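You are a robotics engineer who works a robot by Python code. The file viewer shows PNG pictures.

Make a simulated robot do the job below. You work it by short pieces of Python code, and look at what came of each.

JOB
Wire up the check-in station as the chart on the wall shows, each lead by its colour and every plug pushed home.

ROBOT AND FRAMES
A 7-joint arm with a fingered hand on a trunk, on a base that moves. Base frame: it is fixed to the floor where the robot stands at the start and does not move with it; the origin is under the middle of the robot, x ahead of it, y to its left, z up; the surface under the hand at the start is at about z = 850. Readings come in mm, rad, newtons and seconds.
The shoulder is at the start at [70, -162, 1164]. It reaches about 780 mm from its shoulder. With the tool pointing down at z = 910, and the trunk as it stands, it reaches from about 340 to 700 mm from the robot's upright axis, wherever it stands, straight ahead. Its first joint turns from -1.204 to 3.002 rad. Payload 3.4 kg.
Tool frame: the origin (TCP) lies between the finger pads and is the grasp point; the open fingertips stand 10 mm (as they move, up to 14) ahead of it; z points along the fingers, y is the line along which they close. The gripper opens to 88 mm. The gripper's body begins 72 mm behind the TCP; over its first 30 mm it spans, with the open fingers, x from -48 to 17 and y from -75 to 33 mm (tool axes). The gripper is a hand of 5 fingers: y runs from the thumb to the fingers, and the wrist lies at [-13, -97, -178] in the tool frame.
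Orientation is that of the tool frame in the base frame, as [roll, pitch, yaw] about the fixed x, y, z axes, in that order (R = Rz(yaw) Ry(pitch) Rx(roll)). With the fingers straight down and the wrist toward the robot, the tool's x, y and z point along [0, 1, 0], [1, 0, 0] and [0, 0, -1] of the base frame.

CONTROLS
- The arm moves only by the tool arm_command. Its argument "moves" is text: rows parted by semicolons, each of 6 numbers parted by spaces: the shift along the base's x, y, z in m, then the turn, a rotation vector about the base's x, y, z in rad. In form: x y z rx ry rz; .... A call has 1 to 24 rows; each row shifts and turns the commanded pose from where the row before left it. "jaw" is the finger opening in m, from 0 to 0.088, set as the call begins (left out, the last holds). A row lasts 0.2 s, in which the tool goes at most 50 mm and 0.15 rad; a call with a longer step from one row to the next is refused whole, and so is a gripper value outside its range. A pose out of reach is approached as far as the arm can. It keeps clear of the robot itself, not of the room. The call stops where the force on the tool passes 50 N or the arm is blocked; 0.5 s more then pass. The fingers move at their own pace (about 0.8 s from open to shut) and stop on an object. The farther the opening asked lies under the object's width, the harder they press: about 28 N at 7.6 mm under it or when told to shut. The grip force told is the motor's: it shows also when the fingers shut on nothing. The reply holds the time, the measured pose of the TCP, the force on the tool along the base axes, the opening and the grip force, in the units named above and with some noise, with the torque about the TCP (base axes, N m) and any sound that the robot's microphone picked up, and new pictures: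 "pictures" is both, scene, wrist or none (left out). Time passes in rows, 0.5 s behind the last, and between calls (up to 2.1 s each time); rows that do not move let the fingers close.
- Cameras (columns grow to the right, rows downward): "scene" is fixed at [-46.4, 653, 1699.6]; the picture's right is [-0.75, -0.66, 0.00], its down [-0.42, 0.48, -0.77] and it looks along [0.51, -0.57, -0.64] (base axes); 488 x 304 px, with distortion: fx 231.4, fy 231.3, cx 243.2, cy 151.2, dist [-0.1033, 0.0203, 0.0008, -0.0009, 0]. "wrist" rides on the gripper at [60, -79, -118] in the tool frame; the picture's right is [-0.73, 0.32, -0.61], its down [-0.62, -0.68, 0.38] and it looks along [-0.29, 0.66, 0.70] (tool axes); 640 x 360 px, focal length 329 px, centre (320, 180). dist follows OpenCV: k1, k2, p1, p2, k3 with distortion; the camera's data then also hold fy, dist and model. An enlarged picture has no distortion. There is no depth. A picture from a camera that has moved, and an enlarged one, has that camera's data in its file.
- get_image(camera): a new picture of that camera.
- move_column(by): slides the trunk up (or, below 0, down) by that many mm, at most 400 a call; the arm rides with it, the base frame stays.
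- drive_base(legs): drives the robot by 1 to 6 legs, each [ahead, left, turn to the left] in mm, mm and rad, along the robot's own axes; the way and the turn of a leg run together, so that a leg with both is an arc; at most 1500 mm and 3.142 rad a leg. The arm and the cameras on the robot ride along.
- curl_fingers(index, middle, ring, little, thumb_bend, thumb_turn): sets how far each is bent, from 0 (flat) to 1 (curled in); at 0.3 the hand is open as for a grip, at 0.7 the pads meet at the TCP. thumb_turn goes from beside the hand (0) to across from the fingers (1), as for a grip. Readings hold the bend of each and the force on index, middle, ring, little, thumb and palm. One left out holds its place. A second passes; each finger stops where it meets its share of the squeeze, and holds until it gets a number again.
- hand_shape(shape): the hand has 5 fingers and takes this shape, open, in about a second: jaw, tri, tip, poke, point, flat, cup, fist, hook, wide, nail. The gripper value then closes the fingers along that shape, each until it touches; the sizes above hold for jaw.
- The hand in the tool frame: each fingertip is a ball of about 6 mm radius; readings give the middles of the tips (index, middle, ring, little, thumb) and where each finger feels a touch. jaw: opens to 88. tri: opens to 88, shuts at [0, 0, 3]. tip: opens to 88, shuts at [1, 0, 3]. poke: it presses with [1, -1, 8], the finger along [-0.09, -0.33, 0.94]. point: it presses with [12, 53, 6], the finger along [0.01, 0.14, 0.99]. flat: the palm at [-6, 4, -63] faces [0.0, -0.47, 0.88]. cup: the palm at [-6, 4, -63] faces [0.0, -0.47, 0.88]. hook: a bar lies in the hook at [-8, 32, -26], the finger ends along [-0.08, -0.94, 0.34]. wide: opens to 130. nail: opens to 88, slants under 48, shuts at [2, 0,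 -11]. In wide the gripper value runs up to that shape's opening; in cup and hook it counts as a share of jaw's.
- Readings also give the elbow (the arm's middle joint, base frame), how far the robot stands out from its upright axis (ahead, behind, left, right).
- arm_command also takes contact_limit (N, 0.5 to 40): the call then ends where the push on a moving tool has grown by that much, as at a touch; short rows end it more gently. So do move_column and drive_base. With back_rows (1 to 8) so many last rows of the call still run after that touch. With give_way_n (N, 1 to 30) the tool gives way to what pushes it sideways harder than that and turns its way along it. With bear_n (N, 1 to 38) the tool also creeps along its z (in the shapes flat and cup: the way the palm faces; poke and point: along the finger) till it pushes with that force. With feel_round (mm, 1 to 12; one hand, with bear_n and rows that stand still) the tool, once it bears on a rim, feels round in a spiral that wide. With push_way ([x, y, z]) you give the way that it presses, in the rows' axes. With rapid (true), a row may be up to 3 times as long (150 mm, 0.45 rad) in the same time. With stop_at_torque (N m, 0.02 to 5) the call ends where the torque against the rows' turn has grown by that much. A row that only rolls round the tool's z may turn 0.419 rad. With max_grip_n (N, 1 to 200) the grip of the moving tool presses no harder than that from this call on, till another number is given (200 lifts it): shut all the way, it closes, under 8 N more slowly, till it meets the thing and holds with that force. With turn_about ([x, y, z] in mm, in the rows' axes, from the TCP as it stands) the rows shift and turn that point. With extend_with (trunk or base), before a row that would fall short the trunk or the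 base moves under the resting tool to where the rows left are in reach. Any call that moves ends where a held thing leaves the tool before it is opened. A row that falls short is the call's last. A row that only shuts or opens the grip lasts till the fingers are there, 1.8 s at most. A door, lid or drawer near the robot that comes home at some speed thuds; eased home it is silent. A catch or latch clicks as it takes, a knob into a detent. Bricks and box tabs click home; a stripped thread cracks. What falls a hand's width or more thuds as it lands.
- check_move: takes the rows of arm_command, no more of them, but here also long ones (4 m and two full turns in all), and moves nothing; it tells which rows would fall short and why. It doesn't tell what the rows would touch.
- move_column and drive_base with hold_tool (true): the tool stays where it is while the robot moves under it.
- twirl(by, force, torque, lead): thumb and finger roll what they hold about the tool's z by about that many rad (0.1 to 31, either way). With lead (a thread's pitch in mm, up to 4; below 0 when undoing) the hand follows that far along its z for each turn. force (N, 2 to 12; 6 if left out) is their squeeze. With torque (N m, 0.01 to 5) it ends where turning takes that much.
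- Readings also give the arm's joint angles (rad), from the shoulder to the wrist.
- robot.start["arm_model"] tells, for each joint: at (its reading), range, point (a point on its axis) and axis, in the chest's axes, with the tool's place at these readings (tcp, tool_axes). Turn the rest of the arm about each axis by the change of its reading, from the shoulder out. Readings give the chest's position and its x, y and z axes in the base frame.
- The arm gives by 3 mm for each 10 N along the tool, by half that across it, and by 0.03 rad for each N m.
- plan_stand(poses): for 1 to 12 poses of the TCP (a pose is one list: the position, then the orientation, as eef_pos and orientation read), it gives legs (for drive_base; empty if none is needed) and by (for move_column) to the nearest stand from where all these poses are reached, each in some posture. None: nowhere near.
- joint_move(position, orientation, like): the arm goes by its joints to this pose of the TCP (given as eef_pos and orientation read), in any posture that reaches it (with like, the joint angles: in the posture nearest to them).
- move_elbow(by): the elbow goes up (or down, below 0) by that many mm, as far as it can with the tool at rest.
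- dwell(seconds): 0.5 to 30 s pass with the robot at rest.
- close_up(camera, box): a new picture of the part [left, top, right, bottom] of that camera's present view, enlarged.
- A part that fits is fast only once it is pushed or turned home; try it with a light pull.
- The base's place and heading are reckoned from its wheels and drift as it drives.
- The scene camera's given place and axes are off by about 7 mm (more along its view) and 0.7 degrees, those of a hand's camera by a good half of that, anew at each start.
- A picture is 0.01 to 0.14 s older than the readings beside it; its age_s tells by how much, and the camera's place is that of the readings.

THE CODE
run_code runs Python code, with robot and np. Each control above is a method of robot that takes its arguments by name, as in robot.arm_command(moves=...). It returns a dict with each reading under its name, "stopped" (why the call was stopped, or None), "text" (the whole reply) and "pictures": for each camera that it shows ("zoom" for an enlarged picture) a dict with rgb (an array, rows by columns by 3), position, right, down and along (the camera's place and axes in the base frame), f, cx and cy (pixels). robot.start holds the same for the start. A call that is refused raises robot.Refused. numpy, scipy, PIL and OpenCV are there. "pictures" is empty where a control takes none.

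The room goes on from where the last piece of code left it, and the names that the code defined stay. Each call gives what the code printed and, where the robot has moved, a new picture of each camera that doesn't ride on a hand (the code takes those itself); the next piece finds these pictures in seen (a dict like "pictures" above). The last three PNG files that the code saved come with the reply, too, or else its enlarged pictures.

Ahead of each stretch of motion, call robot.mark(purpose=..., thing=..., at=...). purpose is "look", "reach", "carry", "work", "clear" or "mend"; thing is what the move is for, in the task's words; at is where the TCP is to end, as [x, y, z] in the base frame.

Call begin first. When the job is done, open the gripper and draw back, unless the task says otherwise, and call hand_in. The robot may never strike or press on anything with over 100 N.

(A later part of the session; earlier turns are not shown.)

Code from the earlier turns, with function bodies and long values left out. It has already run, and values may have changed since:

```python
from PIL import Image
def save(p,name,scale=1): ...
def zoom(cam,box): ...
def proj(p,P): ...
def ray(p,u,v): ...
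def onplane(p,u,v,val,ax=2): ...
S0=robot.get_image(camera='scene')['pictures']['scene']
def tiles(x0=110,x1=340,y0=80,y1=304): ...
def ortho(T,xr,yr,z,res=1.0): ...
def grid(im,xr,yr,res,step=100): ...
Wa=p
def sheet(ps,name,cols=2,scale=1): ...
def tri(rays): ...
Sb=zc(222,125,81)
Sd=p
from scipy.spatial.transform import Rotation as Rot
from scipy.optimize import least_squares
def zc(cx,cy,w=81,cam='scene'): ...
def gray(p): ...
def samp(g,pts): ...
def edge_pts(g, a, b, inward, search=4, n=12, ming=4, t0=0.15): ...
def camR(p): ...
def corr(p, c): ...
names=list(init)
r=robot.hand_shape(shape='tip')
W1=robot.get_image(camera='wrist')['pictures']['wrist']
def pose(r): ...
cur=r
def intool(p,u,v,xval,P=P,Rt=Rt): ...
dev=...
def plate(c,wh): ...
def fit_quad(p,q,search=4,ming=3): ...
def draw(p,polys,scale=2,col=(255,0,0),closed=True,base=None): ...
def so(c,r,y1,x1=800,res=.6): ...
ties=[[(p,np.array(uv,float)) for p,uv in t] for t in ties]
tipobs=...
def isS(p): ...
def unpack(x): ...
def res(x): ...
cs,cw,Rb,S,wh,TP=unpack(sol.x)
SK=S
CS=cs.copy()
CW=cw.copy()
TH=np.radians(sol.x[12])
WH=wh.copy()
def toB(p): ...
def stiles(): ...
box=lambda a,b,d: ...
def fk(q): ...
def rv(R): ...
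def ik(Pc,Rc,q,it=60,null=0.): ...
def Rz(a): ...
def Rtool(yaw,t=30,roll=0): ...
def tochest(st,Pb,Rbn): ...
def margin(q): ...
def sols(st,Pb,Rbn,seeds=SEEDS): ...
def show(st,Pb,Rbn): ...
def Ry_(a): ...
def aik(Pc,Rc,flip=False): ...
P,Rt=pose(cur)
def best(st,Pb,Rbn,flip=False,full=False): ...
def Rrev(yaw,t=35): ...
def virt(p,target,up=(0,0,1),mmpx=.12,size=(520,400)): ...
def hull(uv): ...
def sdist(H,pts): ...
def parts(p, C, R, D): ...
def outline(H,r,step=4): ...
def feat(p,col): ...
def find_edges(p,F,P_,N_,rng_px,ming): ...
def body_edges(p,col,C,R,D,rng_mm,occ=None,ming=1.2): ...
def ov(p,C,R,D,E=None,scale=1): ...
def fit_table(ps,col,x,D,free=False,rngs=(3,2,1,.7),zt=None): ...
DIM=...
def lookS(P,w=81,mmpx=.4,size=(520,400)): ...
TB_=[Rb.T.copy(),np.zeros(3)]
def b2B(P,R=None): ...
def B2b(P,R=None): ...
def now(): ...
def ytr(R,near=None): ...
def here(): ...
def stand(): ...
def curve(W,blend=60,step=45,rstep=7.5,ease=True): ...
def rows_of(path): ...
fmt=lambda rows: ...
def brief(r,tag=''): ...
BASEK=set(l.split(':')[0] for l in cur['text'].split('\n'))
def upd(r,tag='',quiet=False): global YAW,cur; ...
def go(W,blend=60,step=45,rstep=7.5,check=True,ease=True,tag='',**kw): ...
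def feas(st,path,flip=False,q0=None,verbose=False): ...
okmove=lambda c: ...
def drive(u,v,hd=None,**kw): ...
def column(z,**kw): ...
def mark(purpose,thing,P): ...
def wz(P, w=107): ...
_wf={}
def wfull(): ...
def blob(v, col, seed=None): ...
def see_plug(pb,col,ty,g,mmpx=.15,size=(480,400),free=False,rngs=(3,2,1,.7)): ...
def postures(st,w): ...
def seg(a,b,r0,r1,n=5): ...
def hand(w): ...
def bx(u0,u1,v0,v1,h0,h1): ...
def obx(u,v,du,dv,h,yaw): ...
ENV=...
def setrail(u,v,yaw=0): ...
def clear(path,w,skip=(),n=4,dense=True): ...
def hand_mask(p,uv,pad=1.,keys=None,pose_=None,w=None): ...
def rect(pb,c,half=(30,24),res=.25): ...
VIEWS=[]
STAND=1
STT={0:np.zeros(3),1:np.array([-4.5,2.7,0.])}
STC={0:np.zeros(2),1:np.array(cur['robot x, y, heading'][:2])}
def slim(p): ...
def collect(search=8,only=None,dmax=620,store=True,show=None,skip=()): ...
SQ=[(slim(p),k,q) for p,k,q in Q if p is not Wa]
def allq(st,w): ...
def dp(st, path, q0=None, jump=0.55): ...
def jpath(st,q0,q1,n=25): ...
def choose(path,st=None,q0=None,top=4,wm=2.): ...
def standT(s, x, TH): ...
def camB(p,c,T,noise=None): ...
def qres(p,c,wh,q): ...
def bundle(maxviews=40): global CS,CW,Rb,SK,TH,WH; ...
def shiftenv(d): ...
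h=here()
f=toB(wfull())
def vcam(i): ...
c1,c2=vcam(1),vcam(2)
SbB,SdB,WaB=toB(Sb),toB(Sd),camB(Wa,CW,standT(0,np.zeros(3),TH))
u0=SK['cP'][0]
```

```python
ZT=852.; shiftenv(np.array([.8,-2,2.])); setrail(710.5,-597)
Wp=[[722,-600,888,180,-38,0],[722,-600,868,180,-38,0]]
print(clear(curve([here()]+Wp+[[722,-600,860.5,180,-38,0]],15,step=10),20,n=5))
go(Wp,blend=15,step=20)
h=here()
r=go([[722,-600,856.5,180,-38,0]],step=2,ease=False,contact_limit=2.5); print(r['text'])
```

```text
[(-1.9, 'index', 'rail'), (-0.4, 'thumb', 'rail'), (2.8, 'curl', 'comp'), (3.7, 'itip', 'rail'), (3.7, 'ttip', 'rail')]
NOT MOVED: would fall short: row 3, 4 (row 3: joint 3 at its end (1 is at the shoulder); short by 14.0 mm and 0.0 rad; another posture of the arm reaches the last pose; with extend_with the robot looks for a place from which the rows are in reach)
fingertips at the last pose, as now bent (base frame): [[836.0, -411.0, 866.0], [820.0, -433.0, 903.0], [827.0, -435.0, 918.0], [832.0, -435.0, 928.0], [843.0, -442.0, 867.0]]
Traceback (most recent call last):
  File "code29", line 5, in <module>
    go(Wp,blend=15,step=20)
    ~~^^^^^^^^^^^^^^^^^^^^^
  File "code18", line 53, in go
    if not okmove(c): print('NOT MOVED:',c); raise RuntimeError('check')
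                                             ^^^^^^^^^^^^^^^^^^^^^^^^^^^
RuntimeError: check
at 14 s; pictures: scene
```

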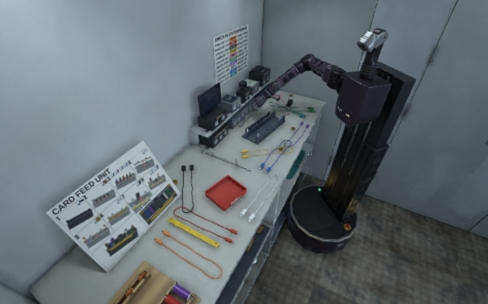

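```python
st=stand(); print(st)
def plist(w,st=None,step=2,mmin=0):
    q,m,el=allq(st or stand(),np.r_[w,0][:6])
    for i in range(0,len(m),step):
        if m[i]>mmin: print(q[i],'%.2f'%m[i],el[i].round())
plist(here()); print(); plist([722,-600,860,180,-38,0]); print(b2B(np.array(cur['elbow'])))
```

```text
(np.float64(51.220226854300265), np.float64(-558.8577222972982), np.float64(47.35927391185872), 1220.2)
[-0.92  2.19 -0.55  1.7  -1.34 -0.79  2.56] 0.23 [ 507. -683. 1303.]
[-0.83  2.11 -0.53  1.7  -1.4  -0.68  2.53] 0.32 [ 501. -709. 1301.]
[-0.73  2.03 -0.52  1.7  -1.46 -0.56  2.5 ] 0.42 [ 493. -734. 1296.]
[-0.61  1.94 -0.53  1.7  -1.52 -0.45  2.48] 0.52 [ 484. -758. 1287.]
[-0.45  1.86 -0.57  1.7  -1.61 -0.34  2.48] 0.52 [ 473. -780. 1276.]
[-0.22  1.78 -0.7   1.7  -1.72 -0.23  2.52] 0.48 [ 462. -800. 1261.]
[ 0.19  1.72 -1.    1.7  -1.99 -0.12  2.7 ] 0.30 [ 451. -817. 1244.]
[ 1.6   1.72 -2.2   1.7   1.95 -0.13 -1.39] 0.37 [ 427. -843. 1203.]
[ 1.98  1.79 -2.47  1.7   1.71 -0.24 -1.24] 0.10 [ 416. -850. 1180.]
[-0.94  1.27  0.56  1.7   1.6  -0.35 -1.21] 0.21 [ 404. -854. 1156.]
[-0.8   1.19  0.52  1.7   1.52 -0.46 -1.21] 0.36 [ 393. -855. 1132.]
[-0.68  1.11  0.52  1.7   1.45 -0.58 -1.23] 0.47 [ 383. -851. 1107.]
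[-0.58  1.02  0.53  1.7   1.39 -0.69 -1.26] 0.57 [ 374. -845. 1082.]
[-0.49  0.94  0.56  1.7   1.33 -0.8  -1.29] 0.62 [ 366. -834. 1059.]
[-0.41  0.86  0.59  1.7   1.28 -0.9  -1.33] 0.51 [ 360. -821. 1037.]
[ 1.73  0.5   2.3   1.7  -0.97 -1.4   2.86] 0.02 [ 515. -538. 1244.]
[ 1.82  0.57  2.36  1.7  -1.04 -1.3   2.8 ] 0.11 [ 518. -559. 1261.]
[ 1.9   0.64  2.41  1.7  -1.1  -1.21  2.75] 0.15 [ 519. -581. 1276.]
[ 1.98  0.71  2.47  1.7  -1.16 -1.1   2.69] 0.10 [ 519. -605. 1287.]
[-1.09  2.35 -0.63  1.7  -1.22 -1.    2.65] 0.07 [ 517. -631. 1296.]
[-1.    2.27 -0.59  1.7  -1.28 -0.89  2.6 ] 0.15 [ 513. -657. 1301.]
[-0.92  2.19 -0.55  1.7   1.8   0.79 -0.58] 0.23 [ 507. -683. 1303.]
[-0.83  2.11 -0.53  1.7   1.75  0.68 -0.61] 0.32 [ 501. -709. 1301.]
[-0.73  2.03 -0.52  1.7   1.69  0.56 -0.64] 0.42 [ 493. -734. 1296.]
[-0.61  1.94 -0.53  1.7   1.62  0.45 -0.66] 0.54 [ 484. -758. 1287.]
[-0.45  1.86 -0.57  1.7   1.54  0.34 -0.66] 0.70 [ 473. -780. 1276.]
[-0.22  1.78 -0.7   1.7   1.42  0.23 -0.62] 0.78 [ 462. -800. 1261.]
[ 0.19  1.72 -1.    1.7   1.16  0.12 -0.44] 0.82 [ 451. -817. 1244.]
[ 0.91  1.69 -1.61  1.7  -0.1   0.05  0.74] 0.82 [ 439. -832. 1224.]
[ 1.6   1.72 -2.2   1.7  -1.2   0.13  1.75] 0.37 [ 427. -843. 1203.]
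[ 1.98  1.79 -2.47  1.7  -1.43  0.24  1.9 ] 0.10 [ 416. -850. 1180.]
[-0.94  1.27  0.56  1.7  -1.55  0.35  1.94] 0.21 [ 404. -854. 1156.]
[-0.8   1.19  0.52  1.7  -1.62  0.46  1.93] 0.36 [ 393. -855. 1132.]
[-0.68  1.11  0.52  1.7  -1.69  0.58  1.91] 0.47 [ 383. -851. 1107.]
[-0.58  1.02  0.53  1.7  -1.75  0.69  1.88] 0.57 [ 374. -845. 1082.]
[-0.49  0.94  0.56  1.7  -1.81  0.8   1.85] 0.62 [ 366. -834. 1059.]
[-0.41  0.86  0.59  1.7  -1.87  0.9   1.81] 0.51 [ 360. -821. 1037.]
[ 1.73  0.5   2.3   1.7   2.18  1.4  -0.28] 0.02 [ 515. -538. 1244.]
[ 1.82  0.57  2.36  1.7   2.11  1.3  -0.34] 0.11 [ 518. -559. 1261.]
[ 1.9   0.64  2.41  1.7   2.04  1.21 -0.4 ] 0.15 [ 519. -581. 1276.]
[ 1.98  0.71  2.47  1.7   1.98  1.1  -0.45] 0.10 [ 519. -605. 1287.]
[-1.09  2.35 -0.63  1.7   1.92  1.   -0.5 ] 0.07 [ 517. -631. 1296.]
[-1.    2.27 -0.59  1.7   1.86  0.89 -0.54] 0.15 [ 513. -657. 1301.]

[-1.15  1.98 -0.14  1.45 -1.51 -0.59  2.57] 0.00 [ 507. -722. 1243.]
[-1.13  1.89 -0.05  1.45 -1.61 -0.49  2.57] 0.02 [ 499. -742. 1236.]
[-1.13  1.81  0.06  1.45 -1.73 -0.39  2.59] 0.02 [ 490. -761. 1226.]
[ 1.6   1.5  -2.45  1.45 -2.16 -0.2   2.84] 0.12 [ 470. -793. 1200.]
[ 0.22  1.51 -0.96  1.45 -2.71 -0.13 -2.99] 0.02 [ 459. -806. 1183.]
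[-0.32  1.44 -0.31  1.45  2.72 -0.13 -2.23] 0.14 [ 448. -815. 1166.]
[-0.42  1.36 -0.1   1.45  2.17 -0.2  -1.77] 0.69 [ 436. -822. 1146.]
[-0.44  1.27  0.02  1.45  1.89 -0.29 -1.58] 0.72 [ 425. -825. 1127.]
[-0.42  1.19  0.12  1.45  1.73 -0.39 -1.51] 0.73 [ 414. -826. 1106.]
[-0.38  1.1   0.2   1.45  1.61 -0.48 -1.49] 0.77 [ 404. -823. 1085.]
[-0.34  1.02  0.27  1.45  1.51 -0.58 -1.49] 0.81 [ 395. -817. 1065.]
[-0.3   0.94  0.35  1.45  1.43 -0.68 -1.51] 0.73 [ 386. -808. 1046.]
[-0.25  0.86  0.42  1.45  1.35 -0.78 -1.54] 0.63 [ 379. -796. 1027.]
[ 1.51  0.49  2.34  1.45 -0.81 -1.39  2.97] 0.02 [ 513. -536. 1183.]
[ 1.57  0.56  2.42  1.45 -0.89 -1.31  2.91] 0.10 [ 519. -552. 1200.]
[ 1.64  0.62  2.49  1.45 -0.97 -1.23  2.84] 0.07 [ 523. -570. 1214.]
[ 1.7   0.69  2.57  1.45 -1.05 -1.15  2.79] 0.00 [ 525. -589. 1226.]
[-1.15  1.98 -0.14  1.45  1.63  0.59 -0.57] 0.00 [ 507. -722. 1243.]
[-1.13  1.89 -0.05  1.45  1.53  0.49 -0.57] 0.02 [ 499. -742. 1236.]
[-1.13  1.81  0.06  1.45  1.42  0.39 -0.55] 0.02 [ 490. -761. 1226.]
[ 1.6   1.5  -2.45  1.45  0.98  0.2  -0.3 ] 0.12 [ 470. -793. 1200.]
[ 0.22  1.51 -0.96  1.45  0.43  0.13  0.16] 1.05 [ 459. -806. 1183.]
[-0.32  1.44 -0.31  1.45 -0.42  0.13  0.91] 0.83 [ 448. -815. 1166.]
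[-0.42  1.36 -0.1   1.45 -0.97  0.2   1.38] 0.73 [ 436. -822. 1146.]
[-0.44  1.27  0.02  1.45 -1.25  0.29  1.56] 0.72 [ 425. -825. 1127.]
[-0.42  1.19  0.12  1.45 -1.41  0.39  1.63] 0.73 [ 414. -826. 1106.]
[-0.38  1.1   0.2   1.45 -1.53  0.48  1.65] 0.77 [ 404. -823. 1085.]
[-0.34  1.02  0.27  1.45 -1.63  0.58  1.65] 0.81 [ 395. -817. 1065.]
[-0.3   0.94  0.35  1.45 -1.71  0.68  1.63] 0.73 [ 386. -808. 1046.]
[-0.25  0.86  0.42  1.45 -1.79  0.78  1.61] 0.63 [ 379. -796. 1027.]
[ 1.51  0.49  2.34  1.45  2.33  1.39 -0.17] 0.02 [ 513. -536. 1183.]
[ 1.57  0.56  2.42  1.45  2.25  1.31 -0.24] 0.10 [ 519. -552. 1200.]
[ 1.64  0.62  2.49  1.45  2.17  1.23 -0.3 ] 0.07 [ 523. -570. 1214.]
[ 1.7   0.69  2.57  1.45  2.09  1.15 -0.35] 0.00 [ 525. -589. 1226.]
[ 430.19 -842.1  1203.9 ]
at 14 s; pictures: none, as the robot has not moved
```

```python
def chk(W,blend=5,**k):
    p=curve([here()]+W,blend,**k); return robot.check_move(moves=fmt(rows_of(p)[:24]))['text'].split('\n')[0]
z=here()[2]
print(chk([[722,-600,z,180,-38],[674,-600,z,180,-30]],step=15))
print(chk([[722,-600,z+20,180,-38],[674,-600,z+20,180,-30]],step=15))
print(chk([[722,-600,z-20,180,-38],[674,-600,z-20,180,-30]],step=15))
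q0=np.array(cur['joint angles'])
for tgt in ([715,-600,905,180,-38,0],):
    q,m,el=allq(st,np.array(tgt))
    for i in range(0,len(m),2):
        if m[i]>.4:
            J=jpath(st,q0,q[i]); print(q[i],el[i].round(),np.ptp(J[:,:3],axis=0).round(),clear(J[:,:6],20,n=1,dense=False))
```

```text
every row is in reach
every row is in reach
every row is in reach
[-0.74  1.95 -0.39  1.59 -1.58 -0.46  2.56] [ 491. -748. 1279.] [ 79. 164.  68.] [(-22.8, 'curl', 'upper')]
[-0.63  1.86 -0.39  1.59 -1.68 -0.36  2.58] [ 482. -769. 1268.] [ 69. 125.  49.] [(-15.6, 'curl', 'upper')]
[-0.65  1.23  0.39  1.59  1.6  -0.44 -1.31] [ 409. -842. 1131.] [ 27. 112.  31.] [(0.5, 'itip', 'fork1')]
[-0.55  1.15  0.41  1.59  1.52 -0.54 -1.31] [ 400. -839. 1107.] [ 27. 134.  34.] [(2.2, 'itip', 'fork1')]
[-0.47  1.06  0.44  1.59  1.44 -0.65 -1.33] [ 392. -833. 1084.] [ 27. 156.  40.] [(5.7, 'itip', 'fork1')]
[-0.39  0.98  0.48  1.59  1.37 -0.76 -1.36] [ 384. -823. 1062.] [ 27. 177.  48.] [(10.4, 'itip', 'fork1')]
[-0.32  0.9   0.52  1.59  1.31 -0.86 -1.39] [ 378. -810. 1041.] [ 27. 197.  60.] [(13.8, 'itip', 'fork1')]
[-0.25  0.82  0.57  1.59  1.24 -0.96 -1.43] [ 373. -795. 1021.] [ 29. 215.  74.] [(11.1, 'ttip', 'comp')]
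[-0.74  1.95 -0.39  1.59  1.56  0.46 -0.58] [ 491. -748. 1279.] [47. 96. 41.] [(-1.8, 'itip', 'shelf')]
[-0.63  1.86 -0.39  1.59  1.46  0.36 -0.56] [ 482. -769. 1268.] [43. 72. 30.] [(1.1, 'itip', 'comp')]
[-0.48  1.78 -0.43  1.59  1.3   0.25 -0.5 ] [ 472. -788. 1254.] [38. 49. 22.] [(3.0, 'itip', 'comp')]
[-0.2   1.7  -0.6   1.59  1.    0.15 -0.28] [ 462. -805. 1238.] [35. 29. 17.] [(6.5, 'itip', 'comp')]
[ 0.6   1.64 -1.3   1.59  0.17  0.09  0.47] [ 451. -819. 1219.] [34. 14. 13.] [(7.4, 'itip', 'comp')]
[-0.65  1.23  0.39  1.59 -1.54  0.44  1.83] [ 409. -842. 1131.] [ 42. 155.  73.] [(7.3, 'ttip', 'shelf')]
[-0.55  1.15  0.41  1.59 -1.63  0.54  1.83] [ 400. -839. 1107.] [ 51. 185.  92.] [(8.3, 'ttip', 'shelf')]
[-0.47  1.06  0.44  1.59 -1.7   0.65  1.81] [ 392. -833. 1084.] [ 63. 213. 112.] [(10.3, 'ttip', 'shelf')]
[-0.39  0.98  0.48  1.59 -1.77  0.76  1.78] [ 384. -823. 1062.] [ 74. 238. 135.] [(9.5, 'ttip', 'upper')]
[-0.32  0.9   0.52  1.59 -1.84  0.86  1.75] [ 378. -810. 1041.] [ 86. 259. 160.] [(8.2, 'ttip', 'upper')]
[-0.25  0.82  0.57  1.59 -1.9   0.96  1.71] [ 373. -795. 1021.] [ 98. 278. 186.] [(7.0, 'ttip', 'upper')]
at 14 s; pictures: scene
```

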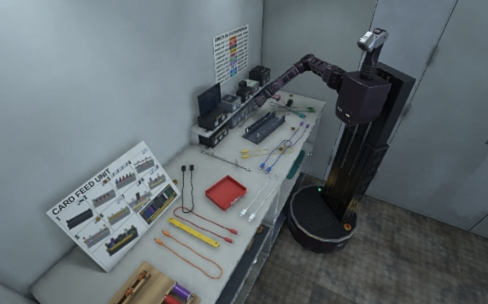

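```python
go([[723,-600,890,180,-38,0]],step=15)
h=here(); print(h, cur['fingertips'])
print(clear([h,np.r_[h[:2],860.5,h[3:]]],20,n=5))
```

```text
t=16 [ 722.7 -597.3  889.8  179.9  -37.7   -0.3] F [0.  0.1 0.1] w 20.6 gf 0.1 q [ 1.93  1.61 -2.58  1.54  2.79 -0.1  -2.2 ]  
[ 722.71 -597.26  889.8   179.92  -37.7    -0.25] [[0.4, 15.5, 2.8], [-6.8, -2.5, -39.4], [-20.5, -6.2, -46.2], [-30.9, -7.1, -52.1], [-0.3, -16.9, 1.9]]
[(-1.3, 'index', 'rail'), (-0.2, 'thumb', 'rail'), (1.8, 'curl', 'comp'), (3.3, 'cam', 'frame'), (4.3, 'ttip', 'rail')]
at 16 s; pictures: scene
```

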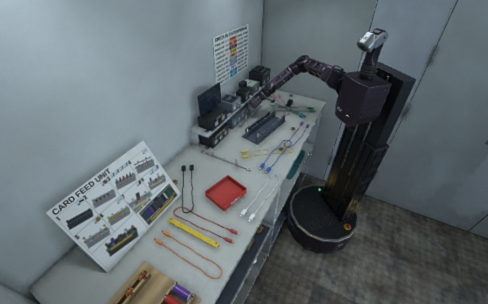

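```python
r=upd(robot.move_column(by=-32,contact_limit=3)); print(r['text'])
save(wfull(),'a.png',2)
```

```text
t=19 [ 722.5 -597.6  858.8  179.9  -37.7   -0.3] F [0.  0.2 2.4] w 21.0 gf 0.2 q [ 1.92  1.6  -2.57  1.54  2.87 -0.1  -2.28]  touch: [[3.9, 18.2, 3.7], -, -, -, [2.9, -19.5, 6.7]]
time_s: 18.6
eef_pos: [839.2, -426.2, 858.8]
orientation: [3.136, 0.658, -2.922]
ft_force: [0.0, 0.2, 2.4]
moment: [-0.02, -0.01, 0.0]
grip_width: 21.0
gripper_force: 0.2
shape: tip
bend: [0.61, 0.93, 0.95, 0.96, 0.61, 1.0]
finger forces: [0.8, 0.0, 0.0, 0.0, 1.3, 0.1]
fingertips: [[0.4, 15.5, 2.8], [-6.8, -2.5, -39.4], [-20.5, -6.2, -46.2], [-30.9, -7.1, -52.1], [-1.4, -16.7, 2.4]]
touch: [[3.9, 18.2, 3.7], -, -, -, [2.9, -19.5, 6.7]]
joint angles: [1.916, 1.602, -2.574, 1.539, 2.873, -0.096, -2.276]
elbow: [621.8, -698.7, 1166.5]
trunk travel left (down, up): [-673.0, 267.0]
robot x, y, heading: [176.1, -537.8, 1.051]
stands out: [455.0, 261.0, 261.0, 559.0]
chest position: [176.6, -538.2, 1187.3]
chest axes: [[0.4962, 0.8682, 0.0002], [-0.8682, 0.4962, 0.0024], [0.002, -0.0014, 1.0]]
at 19 s; pictures: scene, a.png
```

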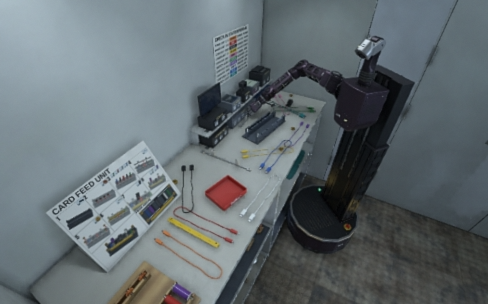

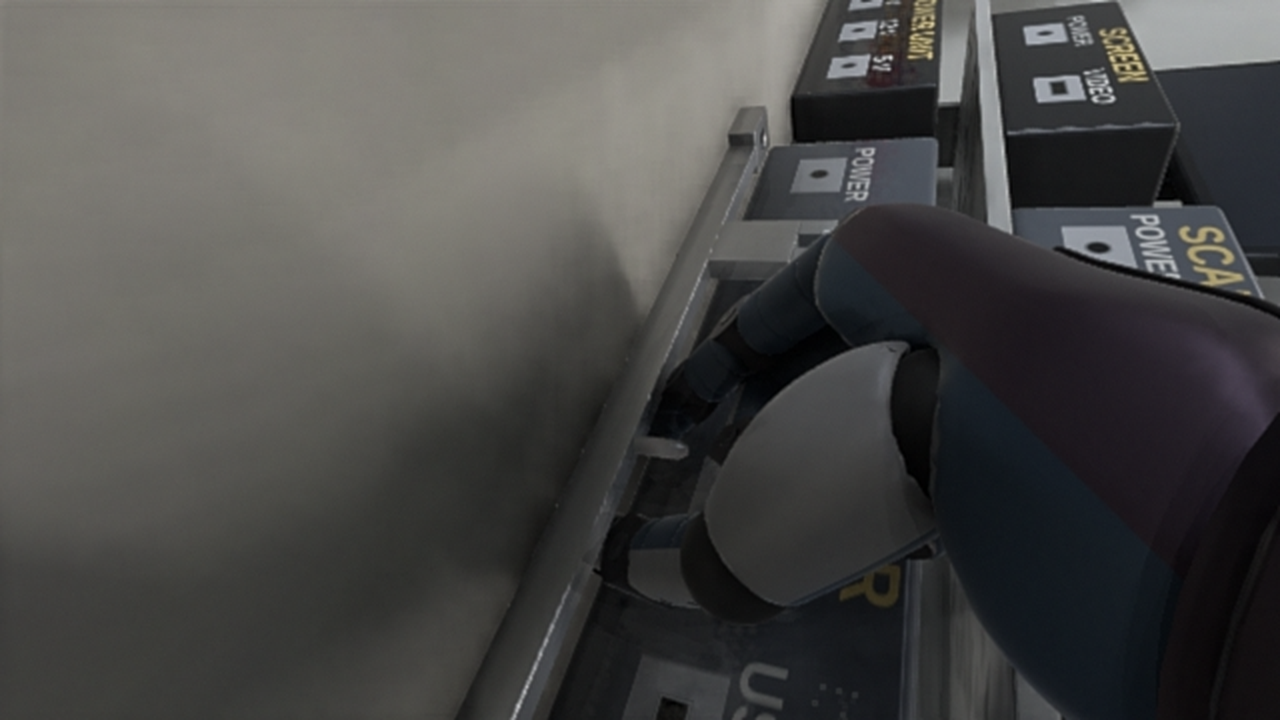

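```python
ZT=851.5; BASEK.add('touch_')
collect(search=6)
Wp=[[720,-597.5,860.5,180,-36,0],[700,-597.5,860.5,180,-28,0],[677,-597.5,860.5,180,-22,0]]
print(clear(curve([here()]+Wp,5,step=8),20,('rail',),5)); print(chk(Wp,step=8))
mark('work','rail in front of the computer sockets',Wp[-1])
go(Wp,blend=5,step=8,rstep=3,contact_limit=8)
save(wfull(),'a.png',2)
def topview(xr,yr,res=.6,name='b.png',z=None):
    z=ZT+2 if z is None else z; S_=toB(S0); T=[]
    cs_=proj(S_,np.array([[u,v,z] for u in np.linspace(*xr,8) for v in np.linspace(*yr,12)])); cs_=cs_[(cs_[:,0]>0)&(cs_[:,0]<488)&(cs_[:,1]<304)]
    for cy in np.arange(cs_[:,1].min()+15,cs_[:,1].max()+22,40):
        for cx in np.arange(cs_[:,0].min()+25,cs_[:,0].max()+35,66):
            if ((np.abs(cs_[:,0]-cx)<45)&(np.abs(cs_[:,1]-cy)<30)).any(): T.append(toB(zc(cx,cy,81)))
    im=grid(ortho(T,xr,yr,z,res),xr,yr,res); Image.fromarray(im).save(name); return im
topview((450,800),(-900,-300));
```

```text
plates {'12V': [-2.3, 0.9], '5V': [-2.0, 0.9], 'cP': [-1.4, 0.9], 'sP': [-2.1, 0.3], 'sV': [-1.7, 0.3]}
[(1.9, 'cam', 'frame'), (2.0, 'curl', 'comp'), (4.4, 'curl', 'rpin'), (7.4, 'itip', 'rpin'), (7.7, 'index', 'rpin')]
every row is in reach
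 t=21 [ 678.1 -598.7  861.9  180.   -22.7    0.1] F [-0.2 -0.6  0.6] w 20.4 gf 0.1 q [ 1.61  1.66 -2.18  1.61  2.17 -0.36 -1.44]
at 21 s; pictures: scene, a.png, b.png
```

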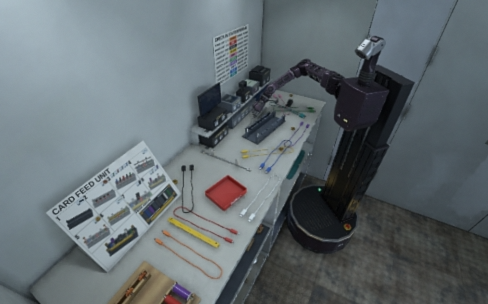

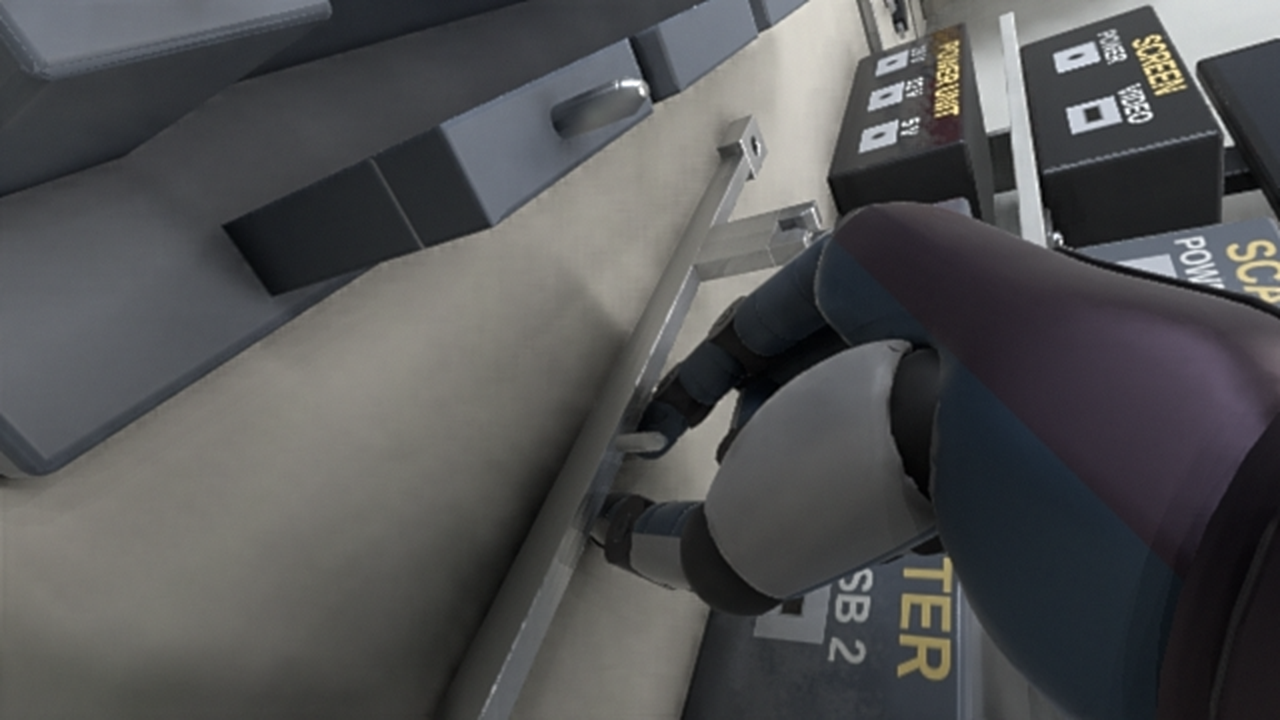

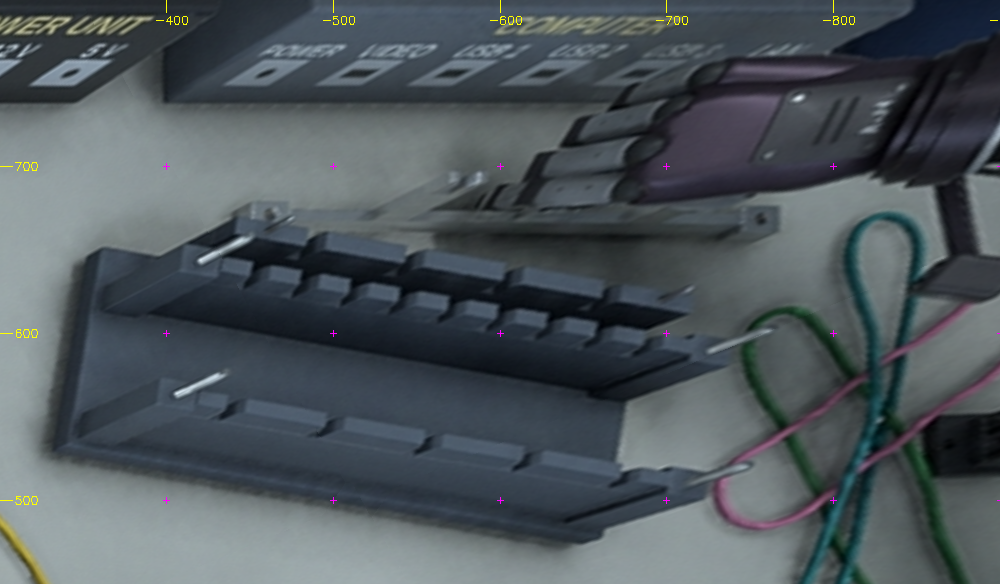

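```python
collect(search=6); bundle(); setrail(664.5,-596.5,-.7)
DIM['U']=[29.6,15.7,9,1.5,12,12,4.5,1]
def scene_plug(col,ty,g,free=False):
    uv=proj(toB(S0),np.array([g[0],g[1],856.])); return see_plug(toB(zc(uv[0],uv[1],81)),col,ty,g,mmpx=.3,size=(300,240),free=free)
ims=[]
for g in ((683,-955,-52),(646,-978,-52)):
    x,im,e,n=scene_plug('pink','U',g); print(x,e,n); ims+=im
sheet(ims,'a.png',2,1.5)
st=stand(); print(st)
def chain(*W,blend=10,step=30,rstep=5): return curve(list(W),blend,step,rstep,False)
P1=np.array([681,-953,860.3,128,-35,0]); U3=np.array([700,SK['U3'][1],878,180,-35,0])
for z in (1150,1190,1240,1290):
    s=(st[0],st[1],st[2],z)
    out=[]
    for W in ([P1+[-15,15,60,0,0,0],P1],[P1,P1+[-20,20,100,0,0,0],[620,-830,1230,150,-35,0]],[[620,-830,1230,150,-35,0],[660,-650,1000,180,-35,0],U3,U3+[20,0,0,0,0,0]]):
        a=dp(s,chain(*W)); out.append(None if a is None else (round(a[1].max(),2),a[0][a[1].argmax()]))
    print(z,out)
print(clear([P1+[-15,15,60,0,0,0],P1],30)); print(clear([U3+[-15,0,60,0,0,0],U3,U3+[18,0,0,0,0,0]],24,n=6))
```

```text
plates {'19V': [-0.6, 1.5], '12V': [-0.6, 1.4], '5V': [-0.5, 1.2], 'sP': [-0.7, 1.3], 'sV': [-0.6, 1.2]}
CW [-2.05  1.75 -4.93 -2.04 -1.46  5.83] sd [0.86 1.09 1.8  2.59 0.82 1.44] 
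CS [-1.06 -6.1   4.06 -8.59  9.84  3.78] TH 12.54 WH [27.37 19.28] u [737.2  737.18 737.24 753.19 753.22 753.23 753.26 753.28] z [877.25 877.33 877.35 973.75 973.76 973.78 973.8  973.82] sdz 0.99 
stand [-5.57  4.16 -2.35] rms [0.45, 0.25, 0.25, 0.47, 0.46, 0.33]
v [-209.57 -261.74 -313.95 -427.44 -481.66 -535.99 -590.31 -644.18 -698.9  -843.48 -899.63 -956.07 -250.51 -322.84 -455.44 -509.73 -622.8  -758.9  -903.75
 -976.17]
[ 678.88 -957.46  -51.65] 0.06535440233628786 40
[ 642.64 -979.2   -50.78] 0.06101561817498486 43
(np.float64(49.547442364194346), np.float64(-559.0452629063793), np.float64(47.54223316207697), 1187.3)
1150 [(np.float64(0.48), array([-0.21,  2.09, -1.56,  1.53,  1.85,  0.73, -0.04])), (np.float64(0.2), array([ 1.36,  2.08, -2.09,  1.32,  2.61, -0.09, -1.62])), (np.float64(0.2), array([ 1.14,  2.36, -0.76,  1.58,  2.03, -1.19, -0.99]))]
1190 [(np.float64(0.58), array([-0.14,  1.98, -1.56,  1.48,  1.9 ,  0.69, -0.15])), (np.float64(0.21), array([ 1.62,  2.06, -2.3 ,  1.23,  2.56, -0.09, -1.67])), (np.float64(0.23), array([ 1.31,  2.34, -0.88,  1.69,  1.91, -1.18, -0.94]))]
1240 [(np.float64(0.72), array([-0.04,  1.84, -1.6 ,  1.39,  1.94,  0.65, -0.25])), (np.float64(0.19), array([ 0.7 ,  1.62, -2.27,  1.08,  1.8 ,  0.58, -0.15])), (np.float64(0.24), array([ 1.51,  2.33, -1.06,  1.79, -1.37,  1.17,  2.23]))]
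1290 [(np.float64(0.76), array([-0.04,  1.69, -1.59,  1.26,  1.98,  0.65, -0.29])), (np.float64(0.17), array([-0.23,  1.42, -1.34,  0.86,  1.75,  0.57, -0.08])), (np.float64(0.23), array([ 1.73,  2.34, -1.25,  1.86, -1.5 ,  1.17,  2.23]))]
[(22.5, 'cam', 'sink'), (23.9, 'curl', 'switch'), (26.2, 'curl', 'table'), (34.2, 'itip', 'switch')]
[(6.1, 'curl', 'comp'), (7.5, 'thumb', 'fork2'), (12.8, 'curl', 'shelf'), (13.0, 'itip', 'comp'), (13.1, 'ttip', 'comp'), (15.6, 'index', 'comp')]
at 21 s; pictures: a.png
```

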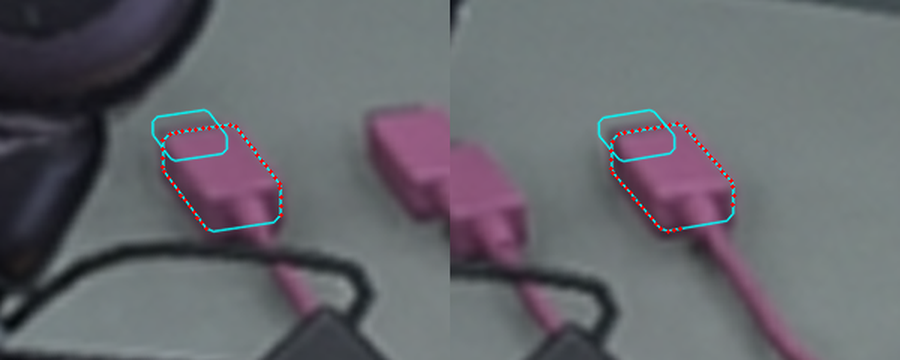

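```python
EB=np.zeros(2); PN=np.array([.3,.3,.3,1.,1.,1.])
def bundle(maxviews=40,quiet=False):
    global CS,CW,TH,Rb,WH,SK,EB,NZ
    V=VIEWS[-maxviews:] if len(VIEWS)>maxviews else VIEWS
    ss=sorted(set(v['stand'] for v in V)-{0}); dv=[[k for k in names if dev[k]==d][0] for d in range(8)]
    x0=np.r_[CS,CW,TH*1000,[SK[k][0] for k in dv],[SK[k][2] for k in dv],[SK[k][1] for k in names],WH,EB,np.concatenate([STT[s] for s in ss]),np.zeros(6*len(V))]
    o=53+3*len(ss)
    def un(x):
        S={k:np.array([x[13+dev[k]],x[29+i],x[21+dev[k]]]) for i,k in enumerate(names)}
        T={s:x[53+3*i:56+3*i] for i,s in enumerate(ss)}; T[0]=np.zeros(3); return S,T
    def glob(x,S,T):
        out=[x[:6]/[5,5,8,9,9,9],x[6:12]/[3,3,3,5,5,5],(x[13:16]-x[13:16].mean())/.3,(x[16:21]-x[16:21].mean())/.3,(x[21:24]-x[21:24].mean())/.3,(x[24:29]-x[24:29].mean())/.3,x[51:53]/1.,x[53:o]/30]
        T0=standT(0,T[0],x[12]/1000); cache={}
        for p,k,q in SQ:
            key=(p['cx'],p['cy'])
            if key not in cache: cache[key]=camB(p,x[:6],T0)
            out.append((qres(cache[key],S[k],x[49:51],q)-x[51])/.4)
        for t in ties:
            rs=[ray(camB(slim(p),x[:6] if isS(p) else x[6:12],T0),*uv) for p,uv in t]; n=np.cross(rs[0][1],rs[1][1]); out.append([(rs[0][0]-rs[1][0])@n/np.linalg.norm(n)/2.])
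        for p,uv,X,s in tipobs: out.append((proj(corr(slim(p),x[:6] if isS(p) else x[6:12]),X)-uv)/s)
        return np.concatenate(out)
    def vres(x,i,S,T):
        v=V[i]; nz=x[o+6*i:o+6*i+6]; c=camB(v['obs'][0][0],x[6:12],standT(v['stand'],T[v['stand']],x[12]/1000),nz); out=[nz/PN]
        for p,k,q in v['obs']:
            c2=dict(c); c2['f'],c2['cx'],c2['cy']=p['f'],p['cx'],p['cy']; out.append((qres(c2,S[k],x[49:51],q)-x[52])/.4)
        return np.concatenate(out)
    def fl(x):
        S,T=un(x); return [glob(x,S,T)]+[vres(x,i,S,T) for i in range(len(V))]
    f=lambda x:np.concatenate(fl(x)); ed=np.cumsum([0]+[len(a) for a in fl(x0)])
    def jac(x):
        f0=f(x); J=np.zeros((len(f0),len(x)))
        for j in range(o):
            y=x.copy(); y[j]+=1e-3; J[:,j]=(f(y)-f0)/1e-3
        for j in range(6):
            y=x.copy(); y[o+j::6]+=1e-3; d=(f(y)-f0)/1e-3
            for i in range(len(V)): J[ed[i+1]:ed[i+2],o+6*i+j]=d[ed[i+1]:ed[i+2]]
        return J
    x=x0
    for it in range(6):
        r_=f(x); J=jac(x); w=(1+(r_/1.5)**2)**-.25 if it>1 else np.ones(len(r_)); dx=np.linalg.lstsq(J*w[:,None],-r_*w,rcond=None)[0]; x=x+dx
        if it>2 and np.abs(dx).max()<.02: break
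    r_=f(x); S,T=un(x); sd=np.sqrt(np.diag(np.linalg.inv(J.T@J)))
    CS,CW,TH,WH,SK,EB=x[:6],x[6:12],x[12]/1000,x[49:51],S,x[51:53]; Rb=Rot.from_euler('z',TH).as_matrix(); STT.update(T)
    TB_[0],TB_[1]=standT(STAND,STT[STAND],TH); _wf.clear(); NZ=x[o:].reshape(-1,6)
    print('CW',CW,'sd',sd[6:12],'WH',WH,'EB',EB,'stand',STT[STAND],'rms',[round(float(np.sqrt(np.mean(r_[a:b]**2))),1) for a,b in zip(ed[:-1],ed[1:])])
    if not quiet: print('CS',CS,'TH %.2f'%np.degrees(TH),'u',x[13:21],'z',x[21:29],'sdz %.2f'%sd[22],'\nv',x[29:49])
bundle(); print(NZ)
for v in VIEWS:
    P,R=v['tcp']; p=v['obs'][0][0]; print(R.T@(p['position']-P),rv((R.T@camR(p))@(Rt.T@camR(W1)).T)*1000, [o[0]['age_s'] for o in v['obs']][:1])
r=robot.get_image(camera='wrist'); print(r.keys())
```

```text
CW [-2.23  1.92 -5.48 -0.86 -1.79  5.92] sd [0.8  0.99 1.55 2.38 0.69 1.29] WH [27.31 19.26] EB [-0.01 -0.11] stand [-4.18  4.75 -2.3 ] rms [0.4, 0.3, 0.3, 0.4, 0.4, 0.3]
CS [-0.28 -5.82  2.32 -8.55  8.74  3.71] TH 12.58 u [737.73 737.71 737.76 753.76 753.78 753.79 753.81 753.82] z [877.17 877.25 877.25 973.72 973.73 973.74 973.76 973.77] sdz 0.89 
v [-209.49 -261.75 -314.03 -427.66 -481.89 -536.28 -590.6  -644.58 -699.33 -844.01 -900.27 -956.74 -250.6  -323.01 -455.77 -510.11 -623.32 -759.53 -904.48
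 -976.99]
[[ 0.02 -0.04 -0.04  0.36  0.09  0.1 ]
 [-0.23  0.36  0.17  0.39  0.39  0.32]
 [ 0.61  0.13 -0.06 -0.26  0.29 -0.01]
 [-0.35 -0.3  -0.56  0.12  0.04  0.29]
 [ 0.09 -0.17  0.35 -0.4  -0.96 -0.35]]
[  61.99  -78.42 -118.27] [ 0.53 -1.83  0.37] [0.035]
[  59.26  -78.73 -118.55] [ 1.07 -2.09 -1.57] [0.029]
[  60.2   -78.47 -116.38] [-0.71 -1.99  0.89] [0.042]
[  59.17  -78.43 -116.95] [ 1.89 -2.26  0.18] [0.045]
[  61.41  -78.72 -116.62] [-0.28  0.17 -0.09] [0.042]
dict_keys(['stopped', 'text', 'taken', 'pictures'])
at 21 s; pictures: none, as the robot has not moved
```

```python
for i in range(4):
    if i: upd(robot.dwell(seconds=.5),quiet=True)
    P,R=pose(cur); p=robot.get_image(camera='wrist')['pictures']['wrist']
    z=toB(wz(SK['sV'])); q=fit_quad(z,proj(z,plate(SK['sV'],WH)),8,1)[0]; 
    print(cur['time_s'],P,cur['orientation'],p['position'],p['along'],R.T@(p['position']-P),(q.mean(0)-[z['cx'],z['cy']])/z['f']*1000,cur['joint angles'])
```

```text
21.2 [ 796.1 -437.1  861.9] [-3.139, 0.396, -2.917] [ 714.4 -536.2  946. ] [ 0.38  0.76 -0.53] [  61.41  -78.72 -116.62] [ 688.21 -371.73] [1.614, 1.656, -2.178, 1.606, 2.173, -0.358, -1.44]
21.8 [ 796.1 -437.   861.9] [-3.139, 0.396, -2.917] [ 714.3 -536.2  946. ] [ 0.38  0.76 -0.53] [  61.52  -78.79 -116.67] [ 688.09 -371.12] [1.614, 1.656, -2.178, 1.606, 2.173, -0.358, -1.442]
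22.3 [ 796.1 -437.   861.9] [-3.139, 0.396, -2.917] [ 714.3 -536.2  946. ] [ 0.38  0.76 -0.53] [  61.52  -78.79 -116.67] [ 687.99 -371.03] [1.614, 1.656, -2.178, 1.606, 2.173, -0.358, -1.442]
22.8 [ 796.1 -437.   861.9] [-3.139, 0.396, -2.917] [ 714.4 -536.2  946. ] [ 0.38  0.76 -0.53] [  61.43  -78.82 -116.63] [ 687.92 -371.22] [1.614, 1.656, -2.178, 1.606, 2.173, -0.356, -1.442]
at 23 s; pictures: scene, 192_zoom.png, 196_zoom.png, 200_zoom.png
```

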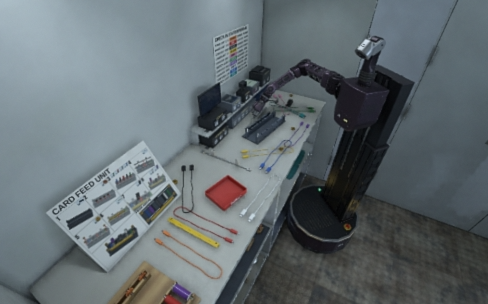

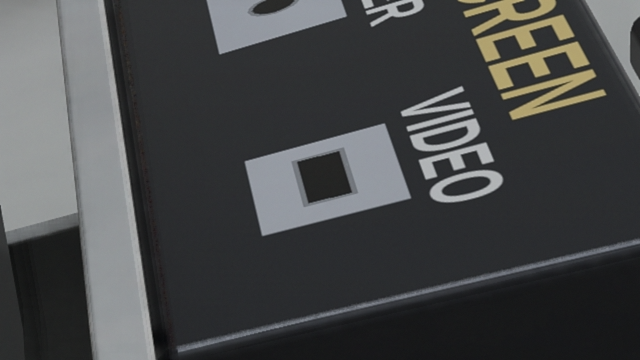

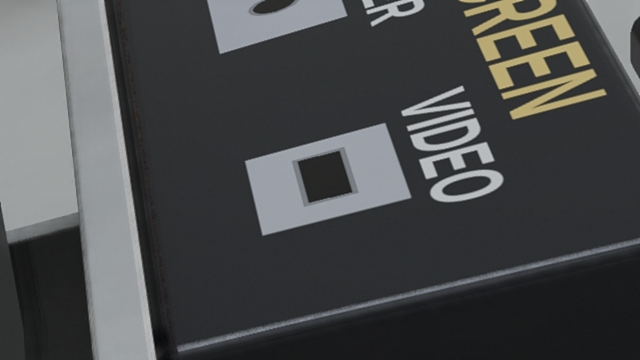

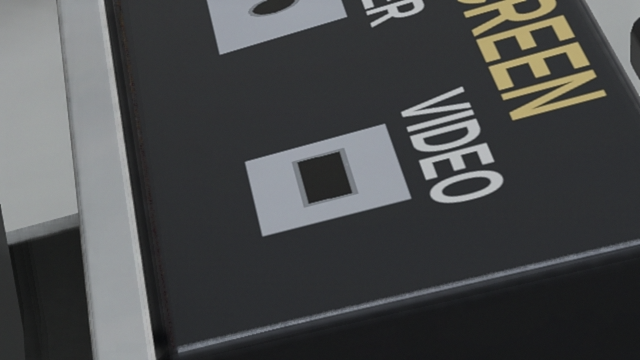

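```python
import copy
MP=np.mean([v['tcp'][1].T@(v['obs'][0][0]['position']-v['tcp'][0]) for v in VIEWS],0); MR=Rot.from_matrix([v['tcp'][1].T@camR(v['obs'][0][0]) for v in VIEWS]).mean().as_matrix(); print(MP,MR.T)
V0=VIEWS; PN=np.array([.3,.3,.3,1.,1.,1.])*2
def fromtcp(p,P,R):
    q=dict(p); q['position']=P+R@MP; M=R@MR; q['right'],q['down'],q['along']=M.T; return q
bundle(); print(NZ,np.sum((NZ/PN)**2))
VIEWS=[dict(v,obs=[(fromtcp(p,*v['tcp']),k,q) for p,k,q in v['obs']]) for v in V0]
bundle(); print(NZ,np.sum((NZ/PN)**2))
VIEWS=V0; bundle(quiet=True)
Image.fromarray(np.zeros((8,8,3),np.uint8)).save('a.png')
```

```text
[  60.4   -78.55 -117.35] [[-0.73  0.32 -0.61]
 [-0.62 -0.68  0.38]
 [-0.29  0.66  0.7 ]]
CW [-2.18  2.25 -4.7   0.23 -1.93  5.51] sd [0.9  1.07 1.97 2.89 1.06 1.68] WH [27.29 19.24] EB [-0.01 -0.13] stand [-3.63  4.72 -2.56] rms [0.4, 0.2, 0.3, 0.2, 0.3, 0.2]
CS [ 0.87 -5.83  2.52 -8.61  7.41  3.55] TH 12.63 u [738.3  738.29 738.34 754.32 754.35 754.36 754.38 754.39] z [876.86 876.93 876.93 973.35 973.37 973.39 973.4  973.41] sdz 1.11 
v [-209.95 -262.21 -314.49 -428.08 -482.28 -536.65 -590.92 -644.88 -699.59 -844.17 -900.38 -956.79 -251.15 -323.53 -456.28 -510.61 -623.76 -759.89 -904.72
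 -977.17]
[[ 0.02 -0.03 -0.11  0.7  -0.09  0.47]
 [-0.44  0.43  0.34  0.71  0.69  0.54]
 [ 0.55  0.12 -0.07 -0.21  0.26  0.16]
 [-0.46 -0.4  -0.65 -0.    0.1   0.45]
 [ 0.24 -0.17  0.32 -0.47 -1.22 -0.36]] 6.093710452488225
CW [-1.85  2.72 -0.87  1.13 -1.98  5.23] sd [0.89 1.06 1.97 2.9  1.06 1.68] WH [27.12 19.12] EB [-0.02 -0.15] stand [-4.62  2.71 -2.79] rms [0.4, 0.2, 0.3, 0.3, 0.2, 0.3]
CS [ 2.34 -6.99 11.7  -8.81  6.47  3.38] TH 12.65 u [738.41 738.4  738.45 754.32 754.37 754.38 754.39 754.4 ] z [875.95 876.02 876.02 971.89 971.93 971.94 971.95 971.96] sdz 1.10 
v [-212.65 -264.64 -316.63 -429.59 -483.47 -537.53 -591.48 -645.13 -699.51 -843.21 -899.07 -955.13 -253.7  -325.68 -457.7  -511.71 -624.2  -759.52 -903.46
 -975.47]
[[ 0.08 -0.12 -0.08  1.24  0.28  0.81]
 [ 0.4   0.47 -0.16  1.13  0.31 -0.93]
 [-0.09  0.18  0.53 -0.18  1.53  0.97]
 [ 0.06 -0.07 -0.33 -1.51 -0.14 -0.17]
 [-0.51 -0.52  0.14  0.61 -2.18  0.82]] 7.942091810890955
CW [-2.18  2.25 -4.7   0.23 -1.93  5.51] sd [0.9  1.07 1.97 2.89 1.06 1.68] WH [27.29 19.24] EB [-0.01 -0.13] stand [-3.63  4.72 -2.56] rms [0.4, 0.2, 0.3, 0.2, 0.3, 0.2]
at 23 s; pictures: a.png
```

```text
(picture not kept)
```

```python
PN=np.array([.5,.5,.5,1.2,1.2,1.2])
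def grasp_pose(x,rev,t=None,back=4.,h=None):
    # x: plug centre u,v,yaw ; fingertip balls end 'back' mm behind the body's centre
    t=(35 if rev else 30) if t is None else t; yaw=x[2]+(180 if rev else 0); tt=-t if rev else t; R=Rtool(yaw,tt)
    ball=np.array([x[0],x[1],ZT+6.6 if h is None else ZT+h])-back*Rz(x[2])[:,0]
    return np.r_[ball-R@[0,0,2.6],yaw,tt,0]
G=grasp_pose([679.5,-958,-51.6],True); Hv=G+np.r_[-Rtool(*G[3:])[:,2]*45,0,0,0]; print(G,Hv)
h=here(); Wp=[h+[5,0,75,0,0,0],[665,-760,960,155,-30,0],Hv]
print(clear(curve([h]+Wp,60),32,('rail',))); print(chk(Wp+[G],blend=[50,80,5],step=50,rstep=8))
```

```text
[ 676.09 -953.7   860.23  128.4   -35.      0.  ] [ 660.06 -933.47  897.09  128.4   -35.      0.  ]
[(11.6, 'curl', 'rpin'), (13.3, 'index', 'rpin'), (16.5, 'itip', 'rpin'), (17.3, 'thumb', 'rpin')]
every row is in reach
at 23 s; pictures: scene
```

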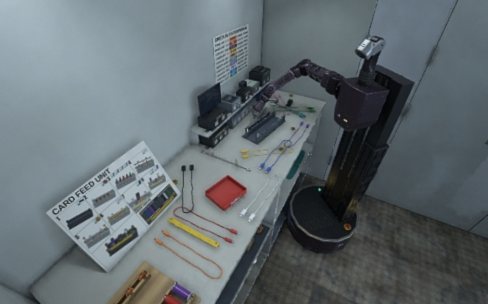

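```python
Hv=G+[0,0,45,0,0,0]; Wp=[h+[5,0,75,0,0,0],[665,-760,965,155,-30,0],Hv]
mark('reach','pink lead, first plug',G)
go(Wp,blend=[50,80],jaw=0.03)
save(wfull(),'a.png',2); collect(search=8)
def occ_hand(pad=1.5): return lambda p,uv:hand_mask(p,uv,pad)
ims=[]
for g in ((679.5,-958,-51.6),):
    x,im,e,n=see_plug(toB(wz([g[0],g[1],856.],200)),'pink','U',g,mmpx=.1,size=(640,520),free=True); print(x,e,n); ims+=im
sheet(ims,'b.png',1,1.3)
```

```text
t=26 [ 675.9 -953.1  905.6  128.6  -34.7   -0.1] F [-0.1 -0.2  0.1] w 31.4 gf 0.0 q [ 1.63  2.2  -2.03  1.38  1.67 -0.3  -0.92]  
plates {'L1': [3.9, 0.1], 'L2': [3.7, 0.1]}
[ 677.39 -950.39  -51.94   29.76   16.65   10.65] 0.0358770225135269 167
at 26 s; pictures: scene, a.png, b.png
```

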